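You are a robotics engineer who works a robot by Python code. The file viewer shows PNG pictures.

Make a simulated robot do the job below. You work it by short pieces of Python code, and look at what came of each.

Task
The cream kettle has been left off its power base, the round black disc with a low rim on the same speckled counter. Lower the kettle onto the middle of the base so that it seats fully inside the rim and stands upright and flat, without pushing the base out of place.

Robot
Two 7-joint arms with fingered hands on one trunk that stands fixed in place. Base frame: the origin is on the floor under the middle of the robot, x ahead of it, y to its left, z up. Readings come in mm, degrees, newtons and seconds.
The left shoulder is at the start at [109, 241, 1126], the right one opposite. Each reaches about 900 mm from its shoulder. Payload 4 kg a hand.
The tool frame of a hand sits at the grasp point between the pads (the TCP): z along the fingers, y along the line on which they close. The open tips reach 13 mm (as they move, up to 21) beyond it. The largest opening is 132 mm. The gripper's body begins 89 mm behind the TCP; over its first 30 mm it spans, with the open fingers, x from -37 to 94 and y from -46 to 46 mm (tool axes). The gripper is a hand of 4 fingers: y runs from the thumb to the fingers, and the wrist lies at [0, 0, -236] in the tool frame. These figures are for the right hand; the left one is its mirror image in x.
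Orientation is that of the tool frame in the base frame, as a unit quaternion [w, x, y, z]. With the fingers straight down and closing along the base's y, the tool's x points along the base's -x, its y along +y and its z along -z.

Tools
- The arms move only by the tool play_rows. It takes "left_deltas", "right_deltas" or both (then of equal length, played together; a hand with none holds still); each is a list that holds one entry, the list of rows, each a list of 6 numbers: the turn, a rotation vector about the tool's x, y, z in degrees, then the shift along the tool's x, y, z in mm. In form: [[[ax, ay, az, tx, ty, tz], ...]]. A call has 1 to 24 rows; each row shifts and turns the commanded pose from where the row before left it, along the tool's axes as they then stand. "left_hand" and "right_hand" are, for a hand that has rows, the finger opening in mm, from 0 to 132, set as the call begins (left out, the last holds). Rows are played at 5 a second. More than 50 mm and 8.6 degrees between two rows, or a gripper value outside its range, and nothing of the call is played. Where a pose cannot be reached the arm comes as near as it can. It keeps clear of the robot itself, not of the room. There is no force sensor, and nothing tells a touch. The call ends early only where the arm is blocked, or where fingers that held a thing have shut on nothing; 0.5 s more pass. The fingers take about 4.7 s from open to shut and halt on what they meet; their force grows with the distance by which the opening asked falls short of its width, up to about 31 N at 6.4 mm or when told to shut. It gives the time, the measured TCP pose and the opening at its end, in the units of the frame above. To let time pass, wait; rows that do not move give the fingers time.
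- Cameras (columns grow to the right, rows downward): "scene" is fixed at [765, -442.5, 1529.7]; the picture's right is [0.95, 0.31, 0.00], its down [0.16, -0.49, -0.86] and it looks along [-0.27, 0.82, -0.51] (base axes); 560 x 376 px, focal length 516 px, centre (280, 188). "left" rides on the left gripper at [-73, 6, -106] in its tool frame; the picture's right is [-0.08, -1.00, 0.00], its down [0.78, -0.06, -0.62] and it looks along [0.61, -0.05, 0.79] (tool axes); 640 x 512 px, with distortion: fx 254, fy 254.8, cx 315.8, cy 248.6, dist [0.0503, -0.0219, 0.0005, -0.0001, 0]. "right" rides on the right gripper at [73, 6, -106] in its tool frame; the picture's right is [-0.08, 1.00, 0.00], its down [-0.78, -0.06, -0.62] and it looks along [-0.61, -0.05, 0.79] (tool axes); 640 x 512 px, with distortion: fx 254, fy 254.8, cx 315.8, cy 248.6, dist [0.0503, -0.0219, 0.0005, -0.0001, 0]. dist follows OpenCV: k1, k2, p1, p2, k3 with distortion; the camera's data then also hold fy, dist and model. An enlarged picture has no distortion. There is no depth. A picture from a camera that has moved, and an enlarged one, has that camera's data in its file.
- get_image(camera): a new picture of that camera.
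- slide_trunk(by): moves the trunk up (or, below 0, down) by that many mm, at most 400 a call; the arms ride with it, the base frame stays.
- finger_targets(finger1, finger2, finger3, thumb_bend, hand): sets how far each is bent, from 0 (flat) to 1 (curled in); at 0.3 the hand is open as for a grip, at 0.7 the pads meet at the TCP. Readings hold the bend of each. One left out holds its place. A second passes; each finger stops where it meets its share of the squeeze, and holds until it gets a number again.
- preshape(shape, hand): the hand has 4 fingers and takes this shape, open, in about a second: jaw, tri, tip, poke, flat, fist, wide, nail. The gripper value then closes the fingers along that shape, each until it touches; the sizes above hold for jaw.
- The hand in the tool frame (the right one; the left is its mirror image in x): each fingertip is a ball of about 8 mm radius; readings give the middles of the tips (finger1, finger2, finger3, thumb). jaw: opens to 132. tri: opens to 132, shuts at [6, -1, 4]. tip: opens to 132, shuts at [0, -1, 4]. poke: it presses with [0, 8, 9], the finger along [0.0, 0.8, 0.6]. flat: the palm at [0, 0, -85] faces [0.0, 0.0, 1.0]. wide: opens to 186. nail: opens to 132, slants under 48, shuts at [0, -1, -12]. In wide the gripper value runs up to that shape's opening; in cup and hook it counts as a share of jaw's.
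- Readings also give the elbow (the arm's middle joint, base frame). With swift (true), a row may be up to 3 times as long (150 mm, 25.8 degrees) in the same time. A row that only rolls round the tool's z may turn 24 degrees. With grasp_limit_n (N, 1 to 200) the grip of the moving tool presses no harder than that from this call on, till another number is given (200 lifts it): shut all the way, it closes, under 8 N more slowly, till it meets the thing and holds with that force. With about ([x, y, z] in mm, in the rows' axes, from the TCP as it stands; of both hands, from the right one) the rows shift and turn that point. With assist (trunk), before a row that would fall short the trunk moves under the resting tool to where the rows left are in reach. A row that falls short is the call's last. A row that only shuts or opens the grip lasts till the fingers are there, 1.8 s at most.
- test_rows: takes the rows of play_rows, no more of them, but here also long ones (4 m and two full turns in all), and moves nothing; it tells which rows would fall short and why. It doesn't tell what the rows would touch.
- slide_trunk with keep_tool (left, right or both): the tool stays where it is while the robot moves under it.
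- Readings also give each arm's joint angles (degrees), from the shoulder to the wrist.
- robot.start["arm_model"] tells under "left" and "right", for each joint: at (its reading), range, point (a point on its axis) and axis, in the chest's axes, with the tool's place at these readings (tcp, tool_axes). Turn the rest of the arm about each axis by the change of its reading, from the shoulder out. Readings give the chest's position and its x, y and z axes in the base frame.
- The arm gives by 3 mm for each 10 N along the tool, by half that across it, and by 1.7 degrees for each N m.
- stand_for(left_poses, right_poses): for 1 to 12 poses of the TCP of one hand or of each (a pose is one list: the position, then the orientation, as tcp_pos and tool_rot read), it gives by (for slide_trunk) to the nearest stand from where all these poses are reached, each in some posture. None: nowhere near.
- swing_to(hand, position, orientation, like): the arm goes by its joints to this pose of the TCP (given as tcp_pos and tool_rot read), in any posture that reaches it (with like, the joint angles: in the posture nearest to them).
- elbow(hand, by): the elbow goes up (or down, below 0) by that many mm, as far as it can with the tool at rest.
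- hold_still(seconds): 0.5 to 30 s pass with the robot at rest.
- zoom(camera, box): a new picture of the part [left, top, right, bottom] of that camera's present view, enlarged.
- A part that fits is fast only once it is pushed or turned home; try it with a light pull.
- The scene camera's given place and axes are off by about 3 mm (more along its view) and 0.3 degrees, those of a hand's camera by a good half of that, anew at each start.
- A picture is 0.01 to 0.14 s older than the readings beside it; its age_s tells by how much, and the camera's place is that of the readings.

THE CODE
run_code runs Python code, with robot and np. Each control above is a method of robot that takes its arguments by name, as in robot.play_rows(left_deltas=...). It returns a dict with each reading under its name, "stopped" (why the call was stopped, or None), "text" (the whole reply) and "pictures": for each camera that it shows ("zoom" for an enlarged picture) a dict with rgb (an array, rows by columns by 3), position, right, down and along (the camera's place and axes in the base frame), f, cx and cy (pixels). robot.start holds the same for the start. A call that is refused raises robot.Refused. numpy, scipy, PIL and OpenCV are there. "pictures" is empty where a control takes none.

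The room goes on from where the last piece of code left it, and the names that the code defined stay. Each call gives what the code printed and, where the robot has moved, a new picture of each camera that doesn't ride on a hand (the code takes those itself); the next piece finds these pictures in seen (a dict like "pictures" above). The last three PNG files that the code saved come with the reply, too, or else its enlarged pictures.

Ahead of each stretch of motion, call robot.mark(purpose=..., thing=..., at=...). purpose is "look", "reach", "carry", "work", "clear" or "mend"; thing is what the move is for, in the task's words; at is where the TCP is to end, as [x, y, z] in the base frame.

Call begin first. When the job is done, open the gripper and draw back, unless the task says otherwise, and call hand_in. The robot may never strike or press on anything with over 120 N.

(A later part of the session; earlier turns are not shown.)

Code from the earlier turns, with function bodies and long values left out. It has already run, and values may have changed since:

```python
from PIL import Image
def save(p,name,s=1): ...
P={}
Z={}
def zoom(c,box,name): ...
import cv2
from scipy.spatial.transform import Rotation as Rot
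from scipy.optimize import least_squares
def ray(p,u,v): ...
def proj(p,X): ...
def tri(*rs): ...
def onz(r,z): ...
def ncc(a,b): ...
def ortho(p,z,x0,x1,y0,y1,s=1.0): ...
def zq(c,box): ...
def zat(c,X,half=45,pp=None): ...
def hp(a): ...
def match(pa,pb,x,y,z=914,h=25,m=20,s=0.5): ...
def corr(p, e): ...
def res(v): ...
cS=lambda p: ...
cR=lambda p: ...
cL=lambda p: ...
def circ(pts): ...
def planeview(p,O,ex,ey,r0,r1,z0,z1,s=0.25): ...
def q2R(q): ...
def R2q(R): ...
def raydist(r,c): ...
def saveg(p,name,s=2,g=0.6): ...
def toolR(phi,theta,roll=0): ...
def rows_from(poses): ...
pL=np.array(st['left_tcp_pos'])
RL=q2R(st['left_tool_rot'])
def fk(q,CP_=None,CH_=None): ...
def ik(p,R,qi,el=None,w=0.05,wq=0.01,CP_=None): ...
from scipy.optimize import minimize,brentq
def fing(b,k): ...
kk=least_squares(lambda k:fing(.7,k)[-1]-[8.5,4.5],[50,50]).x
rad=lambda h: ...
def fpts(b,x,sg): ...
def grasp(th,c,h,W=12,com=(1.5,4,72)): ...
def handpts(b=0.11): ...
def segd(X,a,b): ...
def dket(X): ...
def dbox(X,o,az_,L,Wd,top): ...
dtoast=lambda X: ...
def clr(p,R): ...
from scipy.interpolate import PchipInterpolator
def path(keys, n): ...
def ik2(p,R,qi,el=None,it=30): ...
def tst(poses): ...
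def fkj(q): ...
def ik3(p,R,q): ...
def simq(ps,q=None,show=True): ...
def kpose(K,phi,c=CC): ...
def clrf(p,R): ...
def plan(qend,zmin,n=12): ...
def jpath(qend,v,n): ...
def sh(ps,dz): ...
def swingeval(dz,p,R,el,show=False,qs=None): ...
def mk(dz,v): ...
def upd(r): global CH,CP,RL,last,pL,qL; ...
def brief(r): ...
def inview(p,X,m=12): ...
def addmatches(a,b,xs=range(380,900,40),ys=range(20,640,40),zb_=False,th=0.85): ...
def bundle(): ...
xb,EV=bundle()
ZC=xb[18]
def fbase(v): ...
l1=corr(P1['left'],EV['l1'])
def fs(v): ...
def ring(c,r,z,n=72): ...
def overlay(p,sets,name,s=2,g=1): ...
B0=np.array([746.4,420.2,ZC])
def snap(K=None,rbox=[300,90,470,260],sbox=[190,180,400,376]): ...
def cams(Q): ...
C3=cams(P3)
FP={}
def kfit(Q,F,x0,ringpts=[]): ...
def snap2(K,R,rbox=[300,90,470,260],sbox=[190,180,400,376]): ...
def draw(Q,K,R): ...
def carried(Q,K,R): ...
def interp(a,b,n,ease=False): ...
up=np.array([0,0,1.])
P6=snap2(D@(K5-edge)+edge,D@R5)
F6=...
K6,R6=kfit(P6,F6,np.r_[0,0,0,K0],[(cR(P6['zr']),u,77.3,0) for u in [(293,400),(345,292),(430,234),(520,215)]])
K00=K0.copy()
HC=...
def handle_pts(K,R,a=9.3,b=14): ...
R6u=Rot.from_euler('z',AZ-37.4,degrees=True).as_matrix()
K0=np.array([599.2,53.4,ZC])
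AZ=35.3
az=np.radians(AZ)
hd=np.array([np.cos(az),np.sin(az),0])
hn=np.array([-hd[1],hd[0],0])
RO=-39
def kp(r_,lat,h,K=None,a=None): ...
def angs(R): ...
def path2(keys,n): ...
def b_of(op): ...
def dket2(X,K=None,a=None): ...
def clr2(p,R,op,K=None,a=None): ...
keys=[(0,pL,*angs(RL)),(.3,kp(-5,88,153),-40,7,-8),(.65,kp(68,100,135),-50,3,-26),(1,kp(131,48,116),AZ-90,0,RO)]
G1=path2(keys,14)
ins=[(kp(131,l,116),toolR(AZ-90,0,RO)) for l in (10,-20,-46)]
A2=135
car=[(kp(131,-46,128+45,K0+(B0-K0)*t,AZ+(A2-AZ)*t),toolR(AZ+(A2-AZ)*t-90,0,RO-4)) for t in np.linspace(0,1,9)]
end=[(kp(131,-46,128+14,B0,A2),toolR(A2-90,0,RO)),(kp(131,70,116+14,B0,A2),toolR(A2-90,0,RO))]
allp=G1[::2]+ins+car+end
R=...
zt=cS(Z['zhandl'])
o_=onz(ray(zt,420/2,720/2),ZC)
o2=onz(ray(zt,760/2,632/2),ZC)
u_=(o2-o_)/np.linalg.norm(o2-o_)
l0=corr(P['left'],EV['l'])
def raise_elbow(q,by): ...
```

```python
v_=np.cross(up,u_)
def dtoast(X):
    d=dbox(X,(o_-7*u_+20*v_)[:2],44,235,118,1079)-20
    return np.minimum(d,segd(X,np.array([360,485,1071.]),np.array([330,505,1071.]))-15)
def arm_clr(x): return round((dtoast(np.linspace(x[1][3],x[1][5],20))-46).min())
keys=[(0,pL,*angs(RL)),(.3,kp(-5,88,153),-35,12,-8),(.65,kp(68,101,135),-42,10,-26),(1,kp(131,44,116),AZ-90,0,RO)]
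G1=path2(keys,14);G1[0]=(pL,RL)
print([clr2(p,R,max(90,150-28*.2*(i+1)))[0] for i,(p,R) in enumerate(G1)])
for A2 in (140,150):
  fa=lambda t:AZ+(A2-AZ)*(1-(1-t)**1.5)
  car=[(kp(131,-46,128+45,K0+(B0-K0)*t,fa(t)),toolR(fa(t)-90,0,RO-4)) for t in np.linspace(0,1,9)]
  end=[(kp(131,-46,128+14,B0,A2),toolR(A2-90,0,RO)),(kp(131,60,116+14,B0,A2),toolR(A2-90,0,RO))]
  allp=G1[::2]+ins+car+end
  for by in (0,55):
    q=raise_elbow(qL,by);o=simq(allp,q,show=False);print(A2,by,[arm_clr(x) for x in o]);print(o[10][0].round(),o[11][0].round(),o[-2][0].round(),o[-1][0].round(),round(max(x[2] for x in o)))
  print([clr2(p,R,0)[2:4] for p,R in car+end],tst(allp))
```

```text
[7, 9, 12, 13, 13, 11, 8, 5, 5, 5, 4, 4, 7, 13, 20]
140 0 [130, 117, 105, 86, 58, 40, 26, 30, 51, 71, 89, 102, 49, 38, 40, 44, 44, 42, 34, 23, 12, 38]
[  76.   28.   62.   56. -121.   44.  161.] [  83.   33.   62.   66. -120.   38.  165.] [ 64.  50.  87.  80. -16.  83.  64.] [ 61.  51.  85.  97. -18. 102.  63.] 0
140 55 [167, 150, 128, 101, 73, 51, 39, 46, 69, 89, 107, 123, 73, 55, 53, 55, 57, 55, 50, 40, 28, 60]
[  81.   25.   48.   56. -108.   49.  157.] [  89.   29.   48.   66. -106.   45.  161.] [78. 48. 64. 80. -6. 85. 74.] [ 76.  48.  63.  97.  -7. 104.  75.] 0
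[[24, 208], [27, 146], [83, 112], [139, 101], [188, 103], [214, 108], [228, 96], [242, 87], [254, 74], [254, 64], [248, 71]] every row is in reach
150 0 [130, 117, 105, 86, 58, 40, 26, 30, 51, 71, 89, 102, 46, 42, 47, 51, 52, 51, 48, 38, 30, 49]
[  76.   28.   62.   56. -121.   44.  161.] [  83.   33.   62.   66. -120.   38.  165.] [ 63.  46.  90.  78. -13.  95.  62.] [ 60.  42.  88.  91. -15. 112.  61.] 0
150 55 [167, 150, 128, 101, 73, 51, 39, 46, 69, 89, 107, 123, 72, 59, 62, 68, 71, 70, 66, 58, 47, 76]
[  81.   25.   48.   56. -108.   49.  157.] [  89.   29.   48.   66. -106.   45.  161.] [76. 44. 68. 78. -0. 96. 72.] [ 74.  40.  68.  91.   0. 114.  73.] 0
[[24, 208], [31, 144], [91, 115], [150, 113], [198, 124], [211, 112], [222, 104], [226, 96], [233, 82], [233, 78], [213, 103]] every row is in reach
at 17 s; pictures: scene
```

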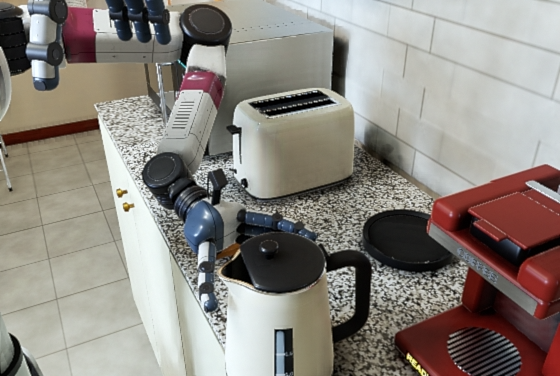

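```python
robot.mark(purpose='reach',thing="cream kettle's handle",at=[float(x) for x in kp(131,-46,128)])
r=robot.elbow(hand='left',by=50);upd(r);brief(r)
keys=[(0,pL,*angs(RL)),(.3,kp(-3,91,153),-36,13,-8),(.65,kp(74,107,136),-42,12,-26),(1,kp(131,44,116),AZ-90,0,RO)]
G1=path2(keys,14);G1[0]=(pL,RL)
c1=[clr2(p,R,max(90,150-28*.2*(i+1)))[0] for i,(p,R) in enumerate(G1)];c2=[arm_clr(x) for x in simq(G1,qL,show=False)];t=tst(G1);print(c1,c2,t)
if min(c1)>=5 and min(c2)>30 and t.startswith('every'):
    r=robot.play_rows(left_deltas=[rows_from(G1)],left_hand=90);upd(r);brief(r);print(G1[-1][0],angs(RL))
    R6u=Rot.from_euler('z',AZ-37.4,degrees=True).as_matrix();P7=snap2(K0,R6u,sbox=[215,160,440,376])
```

```text
None {'time_s': 18.5, 'left_tcp_pos': [576.1, 66.6, 1072.7], 'left_tool_rot': [0.617, 0.213, 0.741, -0.16], 'left_grip_width': 150.2, 'left_shape': 'wide', 'left_bend': [0.21, 0.21, 0.22, 0.17], 'left_fingertips': [[-22.7, 84.8, -1.5], [-0.9, 83.0, -0.2], [22.7, 83.5, -0.5], [-0.5, -85.6, -2.7]], 'left_joint angles': [98.2, 36.0, 44.1, 121.0, -29.5, 58.3, 36.8], 'left_elbow': [339.4, 426.1, 1318.8], 'chest position': [31.5, -0.1, 1300.9]}
[6, 9, 12, 14, 14, 13, 11, 10, 11, 12, 11, 12, 14, 17, 20] [163, 155, 146, 136, 125, 113, 98, 83, 69, 57, 49, 41, 36, 36, 43] every row is in reach
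None {'time_s': 21.8, 'left_tcp_pos': [681.1, 165.2, 1027.3], 'left_tool_rot': [0.482, 0.099, 0.702, -0.515], 'left_grip_width': 89.4, 'left_shape': 'wide', 'left_bend': [0.43, 0.43, 0.43, 0.44], 'left_fingertips': [[-23.2, 54.1, 4.5], [0.1, 52.6, 4.9], [22.7, 52.7, 5.0], [-0.3, -55.0, 4.7]], 'left_joint angles': [83.8, 38.1, 46.7, 69.4, -112.0, 51.6, 153.4], 'left_elbow': [331.5, 436.2, 1248.2], "left joints allow a turn about the tool's z of": [350.0, -20.0], 'chest position': [30.5, 0.6, 1300.3]}
[ 680.7  165.  1027.7] (np.float64(-54.92299547896969), np.float64(0.28964408988243595), np.float64(-38.868520458105785))
at 22 s; pictures: scene, ov.png, zr.png, zs.png
```

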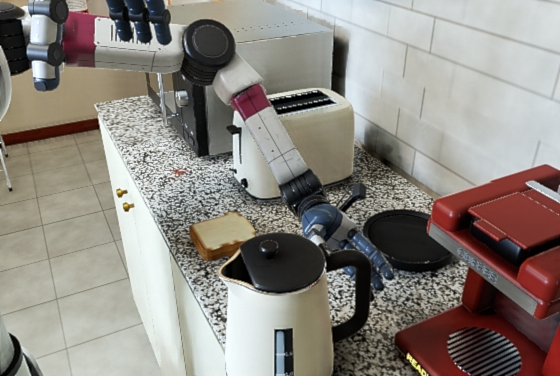

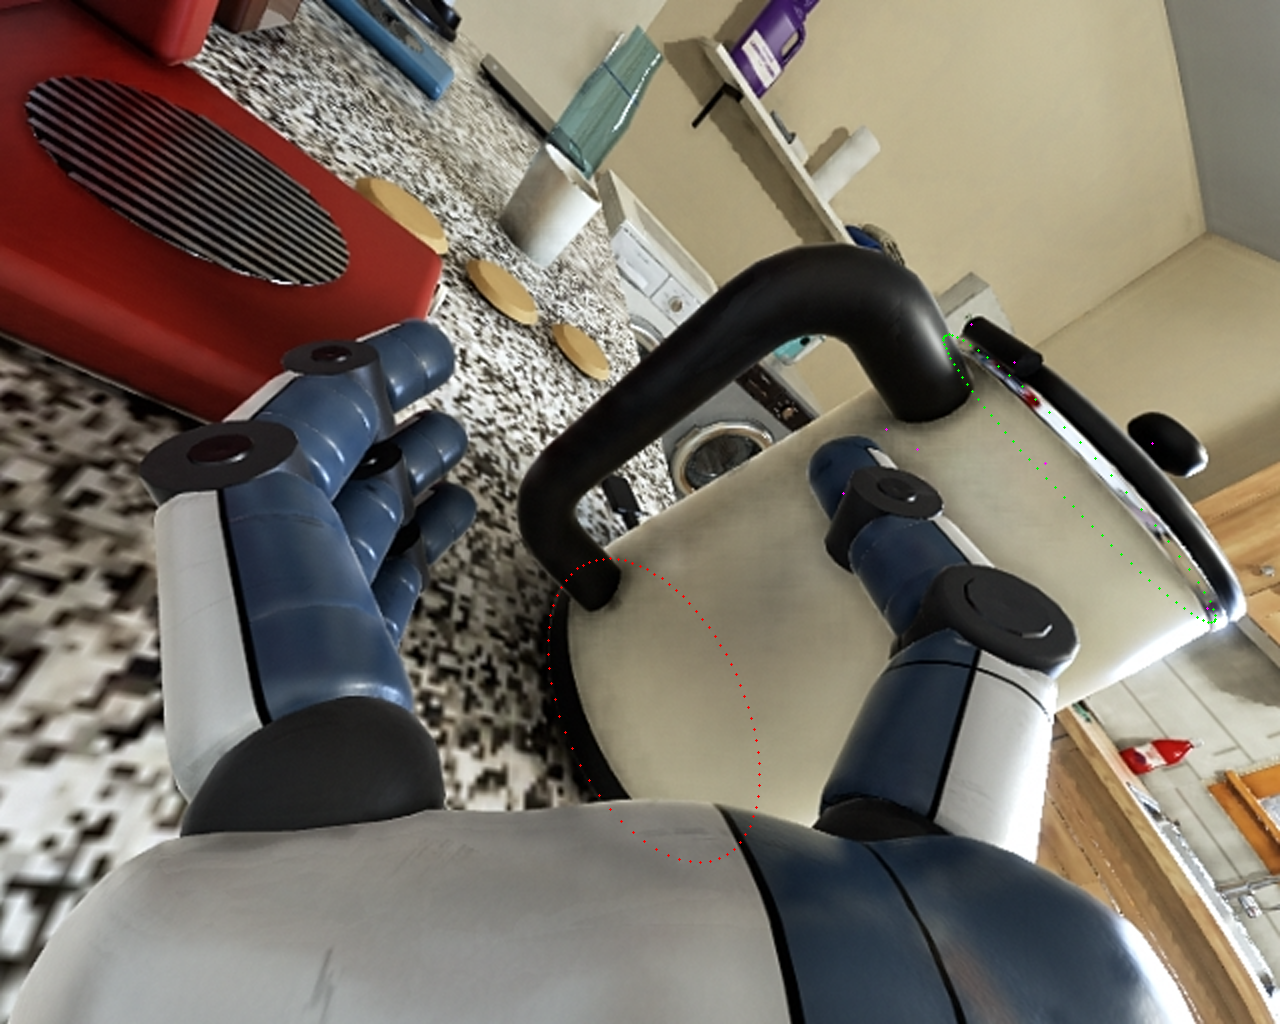

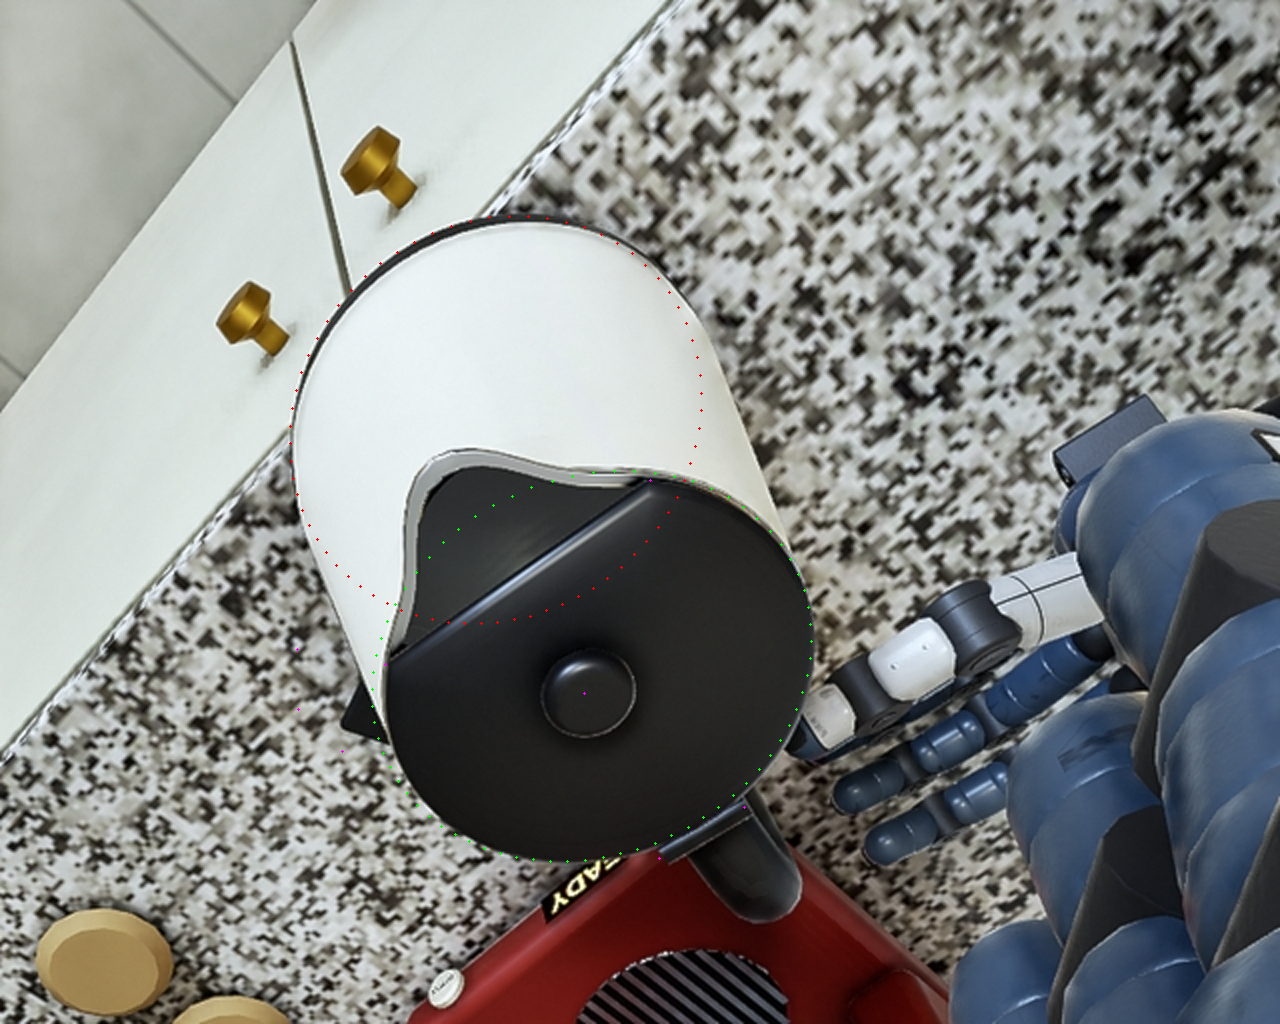

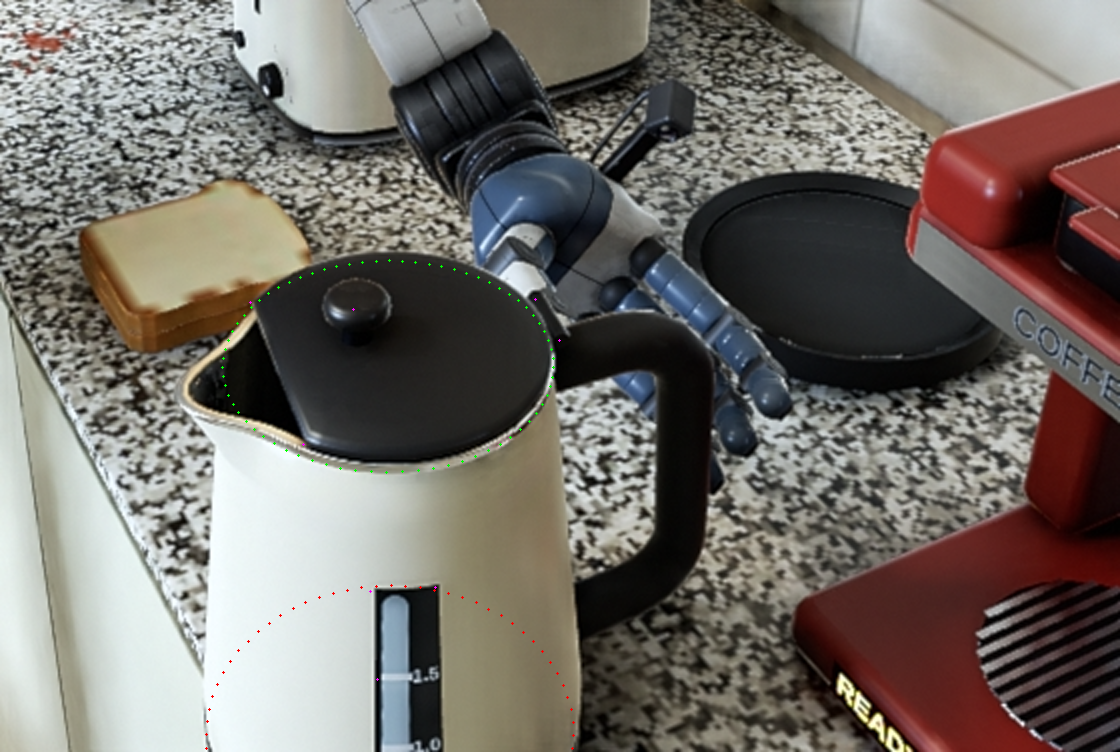

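```python
l7=cL(P7['left']);s7=cS(P7['zs'])
for n,u,x in [('f dip',(331,355),-34),('f pip',(220,448),-35.5),('t dip',(896,490),-12),('t pip',(1021,607),-14)]:
    o,d=ray(l7,u[0]/2,u[1]/2);o=RL.T@(o-pL);d=RL.T@d;print(n,o+d*(x-o[0])/d[0])
def sdist(r_,a,b):
    o,d=r_;n=np.cross(d,b-a);return abs((o-a)@n)/np.linalg.norm(n)
bar=[ray(l7,u/2,v/2) for u,v in [(700,308),(640,362),(570,425),(760,358),(690,416),(620,468)]]+[ray(s7,u/2,v/2) for u,v in [(657,400),(656,460),(655,520),(713,400),(710,440),(707,520)]]
s=least_squares(lambda v:[sdist(x,kp(v[0],v[2],150),kp(v[1],v[2],80))-v[3] for x in bar],[122,126,0,11]);print('bar',s.x,s.fun)
pv=planeview(l7,K0,hd,up,40,200,20,220,0.25)
Q,rr=handpts(b_of(90));T=np.array(last['left_fingertips'])@RL.T+pL
for X in T: cv2.circle(pv,(int(((X-K0)@hd-40)*4),int((220-X[2]+ZC)*4)),40,(255,0,0),1);print((X-K0)@hd,(X-K0)@hn,X[2]-ZC)
Image.fromarray(pv).save('pv.png')
```

```text
f dip [-34.   55.8 -23.7]
f pip [-35.5  54.1 -55.4]
t dip [-12.  -54.4 -21.9]
t pip [-14.  -60.  -54.6]
bar [122.4 126.8   0.1  11.2] [ 0.1 -0.1 -0.4  0.5  1.4  0.8 -0.8 -0.9 -1.   0.5 -0.1  0. ]
188.10895472374247 39.277443491105 99.68571420190176
172.31839952866545 39.02585225722187 82.48411344841782
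158.214023828493 39.07001740104962 64.82499015340522
88.7934161271757 39.20801282235847 150.31849975292698
at 22 s; pictures: pv.png
```

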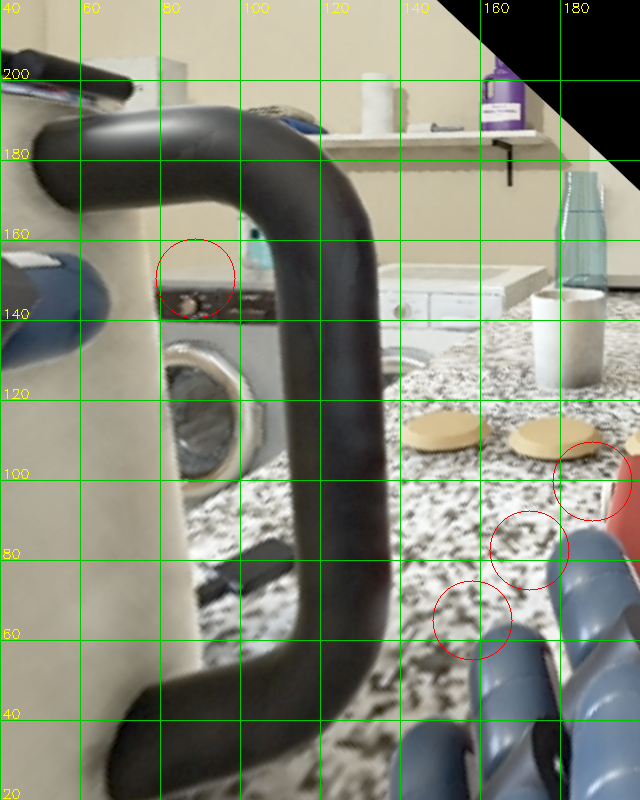

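```python
Rh=toolR(AZ-90,0,RO)
ps=interp((pL,RL),(kp(133,-47,116),Rh),6,ease=True)
r=robot.play_rows(left_deltas=[rows_from(ps)]);upd(r);brief(r)
if not r['stopped']:
    ps=[(pL,RL)]*2+interp((pL,RL),(kp(133,-47,127),Rh),13)[1:]
    r=robot.play_rows(left_deltas=[rows_from(ps)],left_hand=0);upd(r);brief(r)
print((pL-K0)@hd,(pL-K0)@hn,pL[2]-ZC,angs(RL))
P8=snap2(K0,R6u,rbox=[310,105,480,275],sbox=[215,190,440,376])
```

```text
None {'time_s': 23.2, 'left_tcp_pos': [734.5, 88.9, 1026.1], 'left_tool_rot': [0.481, 0.095, 0.7, -0.519], 'left_grip_width': 89.4, 'left_shape': 'wide', 'left_bend': [0.43, 0.43, 0.43, 0.44], 'left_fingertips': [[-23.2, 54.1, 4.5], [0.1, 52.6, 4.9], [22.7, 52.7, 5.0], [-0.3, -55.0, 4.7]], 'left_joint angles': [80.3, 24.6, 49.3, 54.6, -109.3, 49.2, 158.9], 'left_elbow': [365.0, 361.8, 1225.0], "left joints allow a turn about the tool's z of": [350.0, -10.0], 'chest position': [30.7, 0.4, 1300.0]}
None {'time_s': 30.2, 'left_tcp_pos': [734.5, 93.0, 1039.3], 'left_tool_rot': [0.494, 0.106, 0.695, -0.512], 'left_grip_width': 0.0, 'left_shape': 'wide', 'left_bend': [0.79, 0.68, 0.74, 0.76], 'left_fingertips': [[-22.8, -13.0, -2.3], [-0.1, 9.9, 6.9], [22.3, 1.0, 0.1], [0.2, 0.9, -0.8]], 'left_joint angles': [81.6, 25.7, 49.4, 56.6, -108.9, 48.8, 156.5], 'left_elbow': [361.6, 367.0, 1232.2], "left joints allow a turn about the tool's z of": [350.0, -10.0], 'chest position': [30.2, -0.6, 1301.9]}
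133.30657786343247 -45.8650880119139 127.59468102101164 (np.float64(-54.69687214201171), np.float64(-0.6826235151122696), np.float64(-37.35325508271646))
at 30 s; pictures: scene, ov.png, zr.png, zs.png
```

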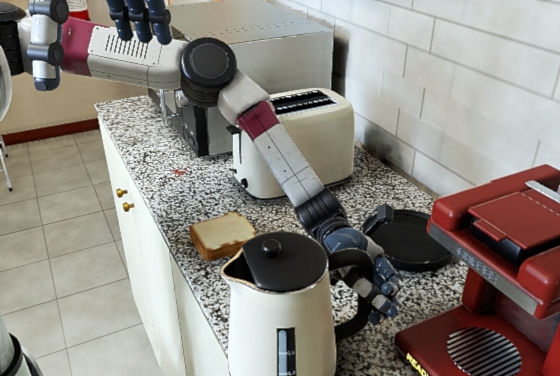

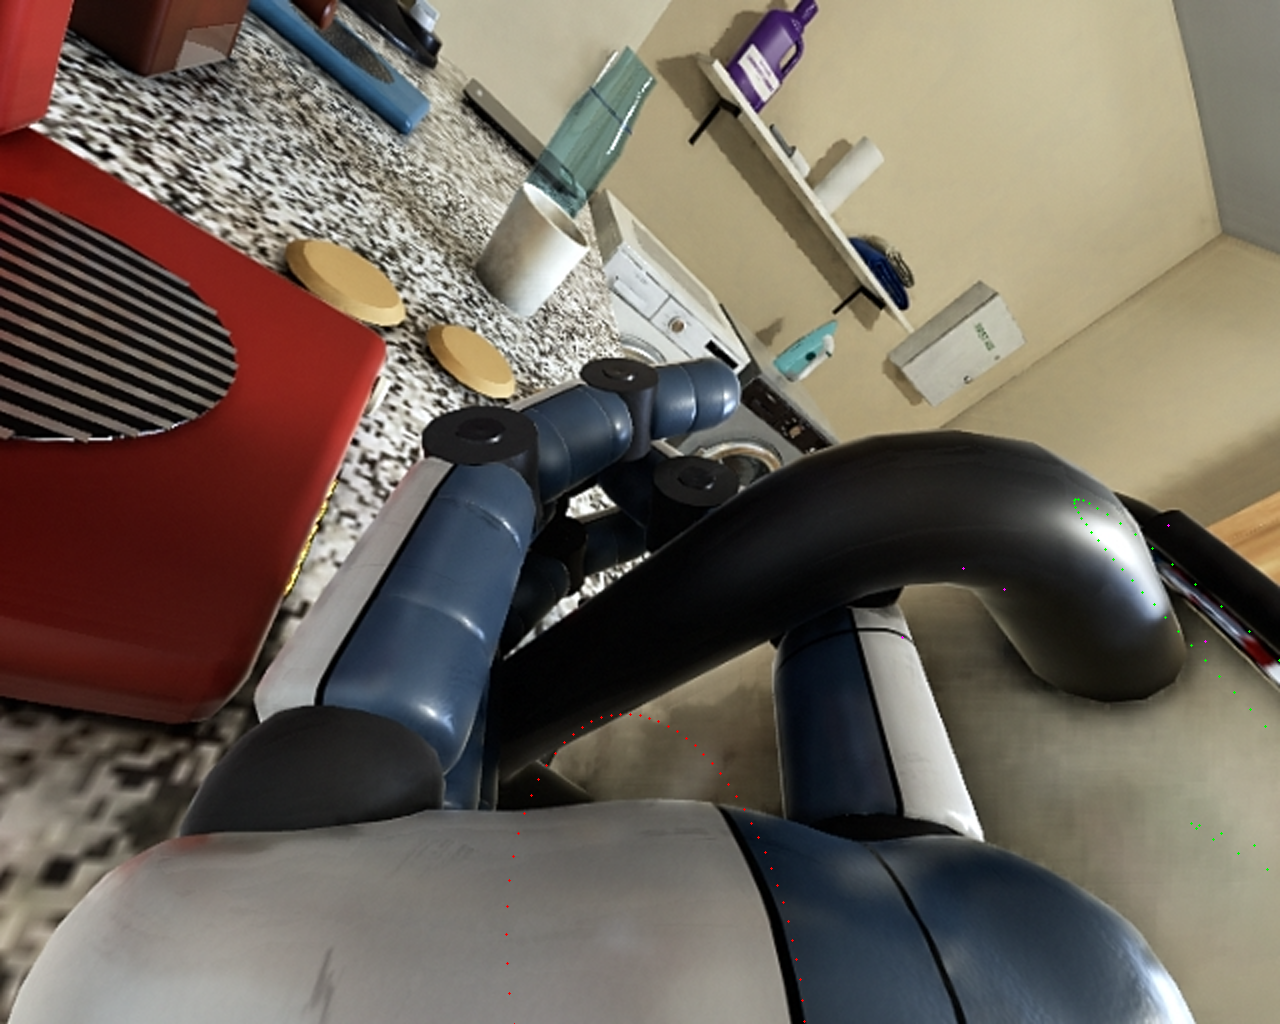

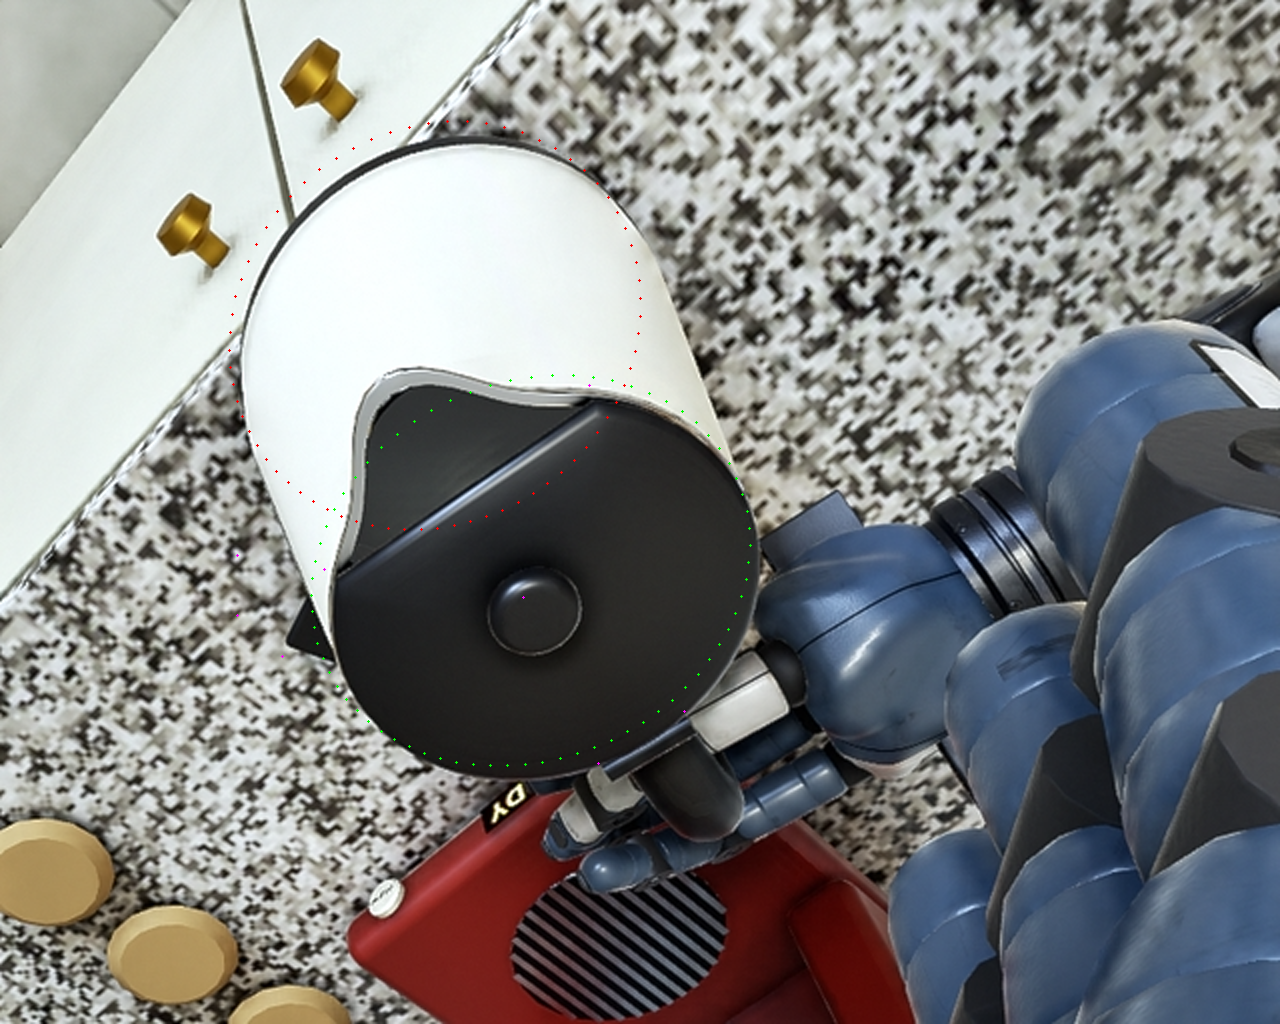

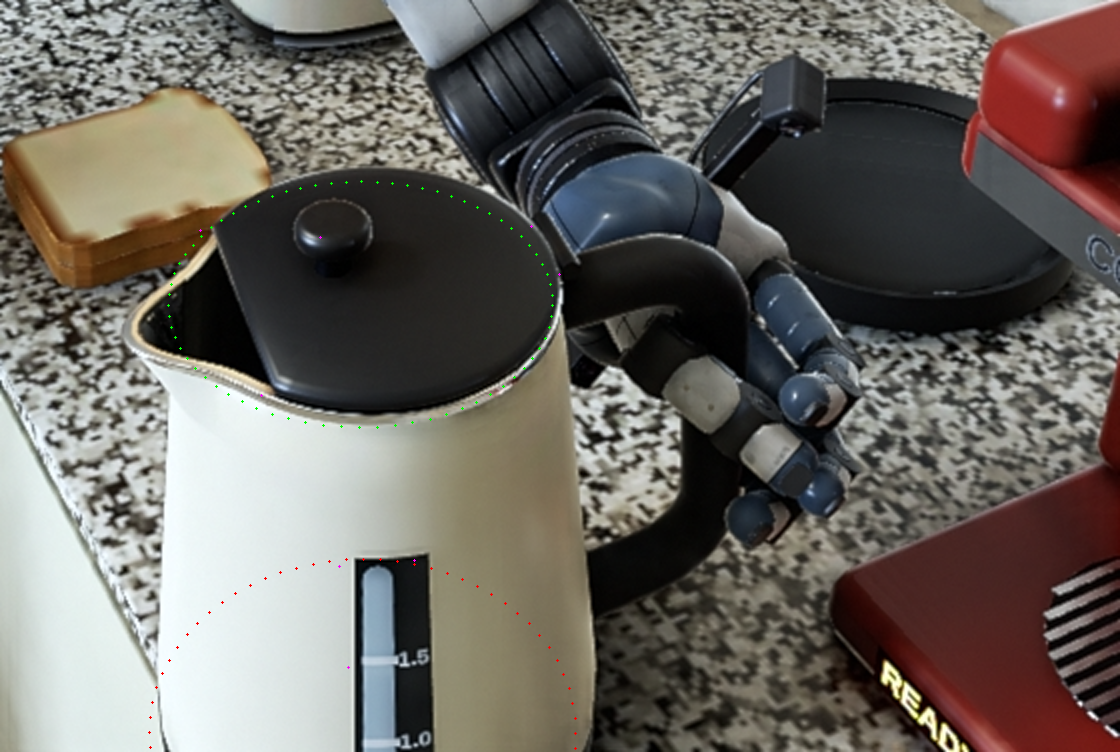

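```python
F8={'lidN':{'r':(597,401),'s':(215,224)},'lidF':{'r':(336,579)},'hN':{'r':(694,724),'l':(1168,523)},'hF':{'r':(609,774),'s':(572,260)},'knob':{'r':(534,610),'s':(333,230)},'g1':{'s':(355,559)},'g2':{'s':(429,553)},'g3':{'s':(361,661)}}
K8,R8=kfit(P8,F8,np.r_[0,0,0,K0],[(cR(P8['zr']),u,77.3,0) for u in [(244,325),(296,211),(380,153),(470,134),(545,149)]])
cmd=(kp(133,-47,127),Rh)
def play(ps,**kw):
    global cmd
    rw=rows_from([cmd]+list(ps));r=robot.play_rows(left_deltas=[rw],**kw);upd(r);brief(r)
    cmd=ps[-1];print('cmd',cmd[0],np.round(angs(cmd[1]),1),'meas',pL,np.round(angs(RL),1));return r
robot.mark(purpose='carry',thing='cream kettle',at=[float(x) for x in kp(128,-46,141,B0,145)])
piv=kp(105,0,150);D=Rot.from_rotvec(Rh[:,2]*np.radians(-3)).as_matrix()
tgt=(D@(cmd[0]-piv)+piv+[0,0,20],D@cmd[1])
r=play(interp(cmd,tgt,5,ease=True)[1:])
P9=snap2(*carried(P8,K8,R8),rbox=[310,105,480,275],sbox=[215,190,440,376])
```

```text
rot [ 0.2  0.3 -4. ] foot centre [603.8  56.8 912.7] tilt 0.3 toward az -40 lowest 0.5 rms 2.81
None {'time_s': 32.0, 'left_tcp_pos': [735.9, 93.6, 1058.6], 'left_tool_rot': [0.476, 0.08, 0.703, -0.522], 'left_grip_width': 0.0, 'left_shape': 'wide', 'left_bend': [0.79, 0.68, 0.73, 0.76], 'left_fingertips': [[-22.8, -13.0, -2.3], [-0.1, 9.9, 6.9], [23.3, 2.9, 1.3], [0.2, 0.9, -0.8]], 'left_joint angles': [83.2, 28.7, 53.4, 61.2, -111.8, 44.3, 159.9], 'left_elbow': [359.8, 383.1, 1245.5], "left joints allow a turn about the tool's z of": [350.0, -10.0], 'chest position': [32.1, 0.3, 1301.0]}
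cmd [ 733.9   91.2 1057.3] [-54.7  -0.  -42. ] meas [ 735.9   93.6 1058.6] [-54.1   0.1 -41.1]
at 32 s; pictures: scene, ov.png, zr.png, zs.png
```

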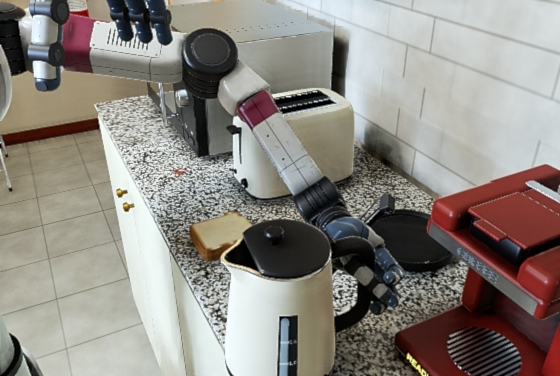

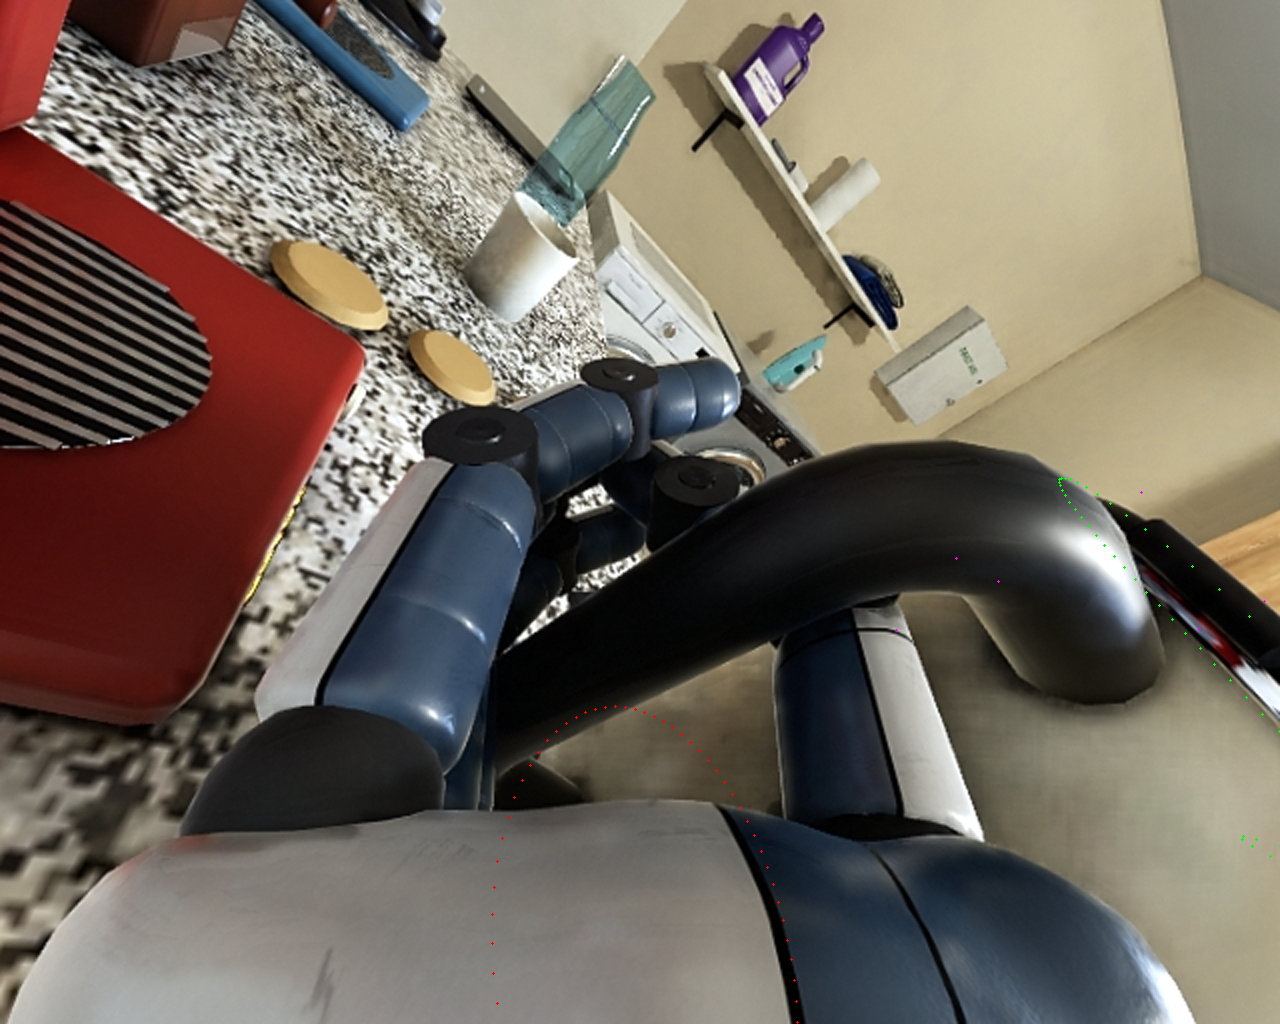

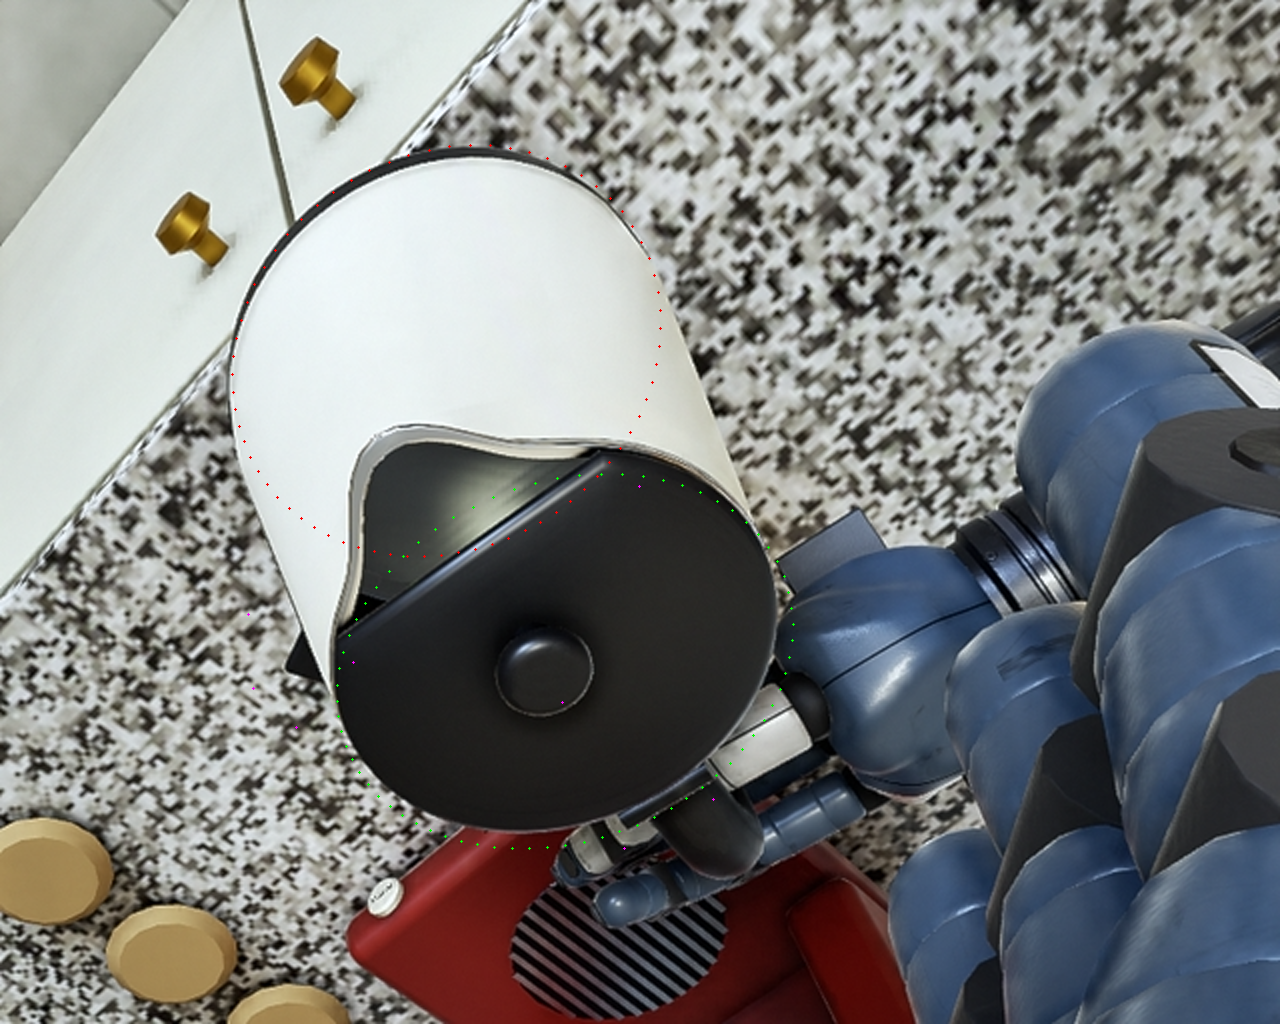

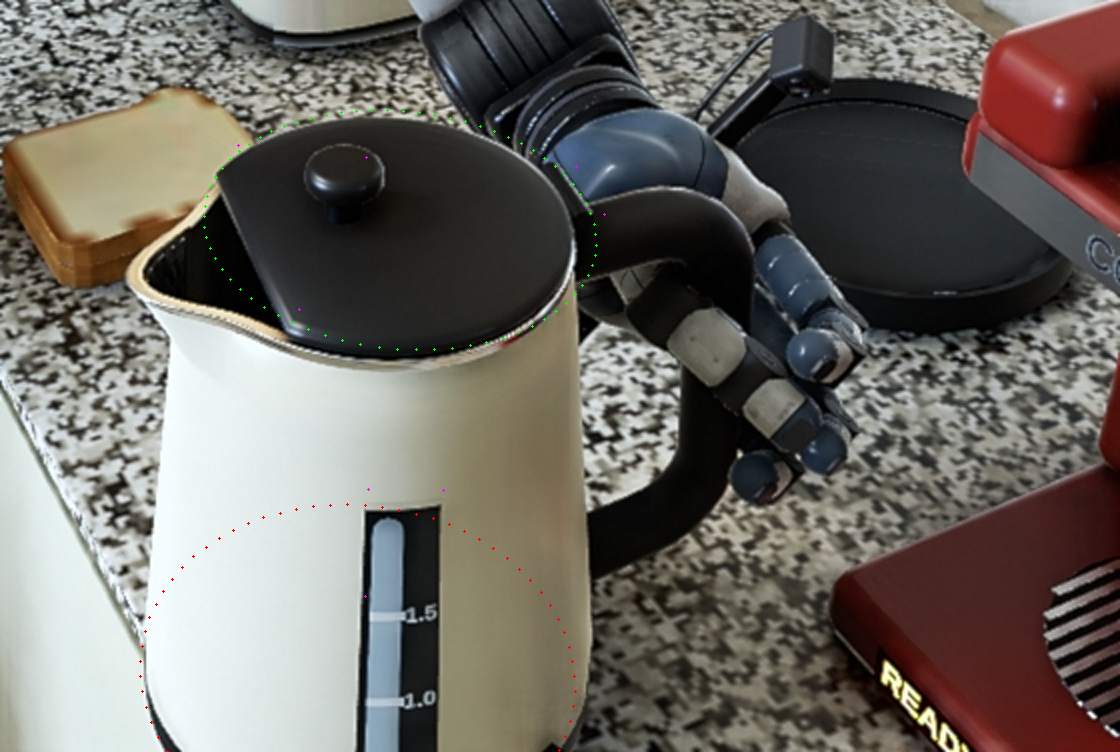

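```python
for k,u in {'g1':(498,574),'g2':(568,567),'g3':(505,670)}.items():
    o,d=ray(C3['s'],u[0]/2,u[1]/2);X=o+np.arange(500,800,.2)[:,None]*d-K00
    FP[k]=X[np.argmax(np.linalg.norm(X[:,:2],axis=1)<81.2-.104*X[:,2]+1)];print(k,FP[k])
K8,R8=kfit(P8,F8,np.r_[0,0,0,K0],[(cR(P8['zr']),u,77.3,0) for u in [(244,325),(296,211),(380,153),(470,134),(545,149)]])
F9={'lidN':{'r':(606,451),'s':(218,175)},'lidF':{'r':(338,637)},'hN':{'r':(710,770),'l':(1152,532)},'hF':{'r':(623,821),'s':(583,210)},'knob':{'r':(544,671),'s':(344,176)},'g1':{'s':(364,511)},'g2':{'s':(440,506)},'g3':{'s':(370,614)}}
K9,R9=kfit(P9,F9,np.r_[0,0,0,K0],[(cR(P9['zr']),u,77.3,0) for u in [(233,335),(285,226),(375,165),(470,146),(545,160)]])
print('switch',tri(ray(l7,612/2,482/2),ray(cR(P7['zr']),362/2,736/2)))
sw=tri(ray(l7,612/2,482/2),ray(cR(P7['zr']),362/2,736/2))[0]-K0;print(sw@hd,sw@hn,sw[2])
draw(P9,K9,R9)
```

```text
g1 [ 18.  -64.4 146.2]
g2 [ 38.3 -54.9 146.5]
g3 [ 21.4 -67.7 107.1]
rot [ 0.3  0.2 -4.4] foot centre [603.7  56.9 912.8] tilt 0.4 toward az -51 lowest 0.6 rms 2.79
rot [-0.9  1.9 -2.7] foot centre [600.9  51.1 935.2] tilt 2.1 toward az 23 lowest 20.6 rms 2.93
switch (array([711.7,  -0.1, 931.6]), [2.0, 2.0])
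60.87591563225672 -108.67694165466838 19.88345595891576
at 32 s; pictures: ov.png, zr.png, zs.png
```

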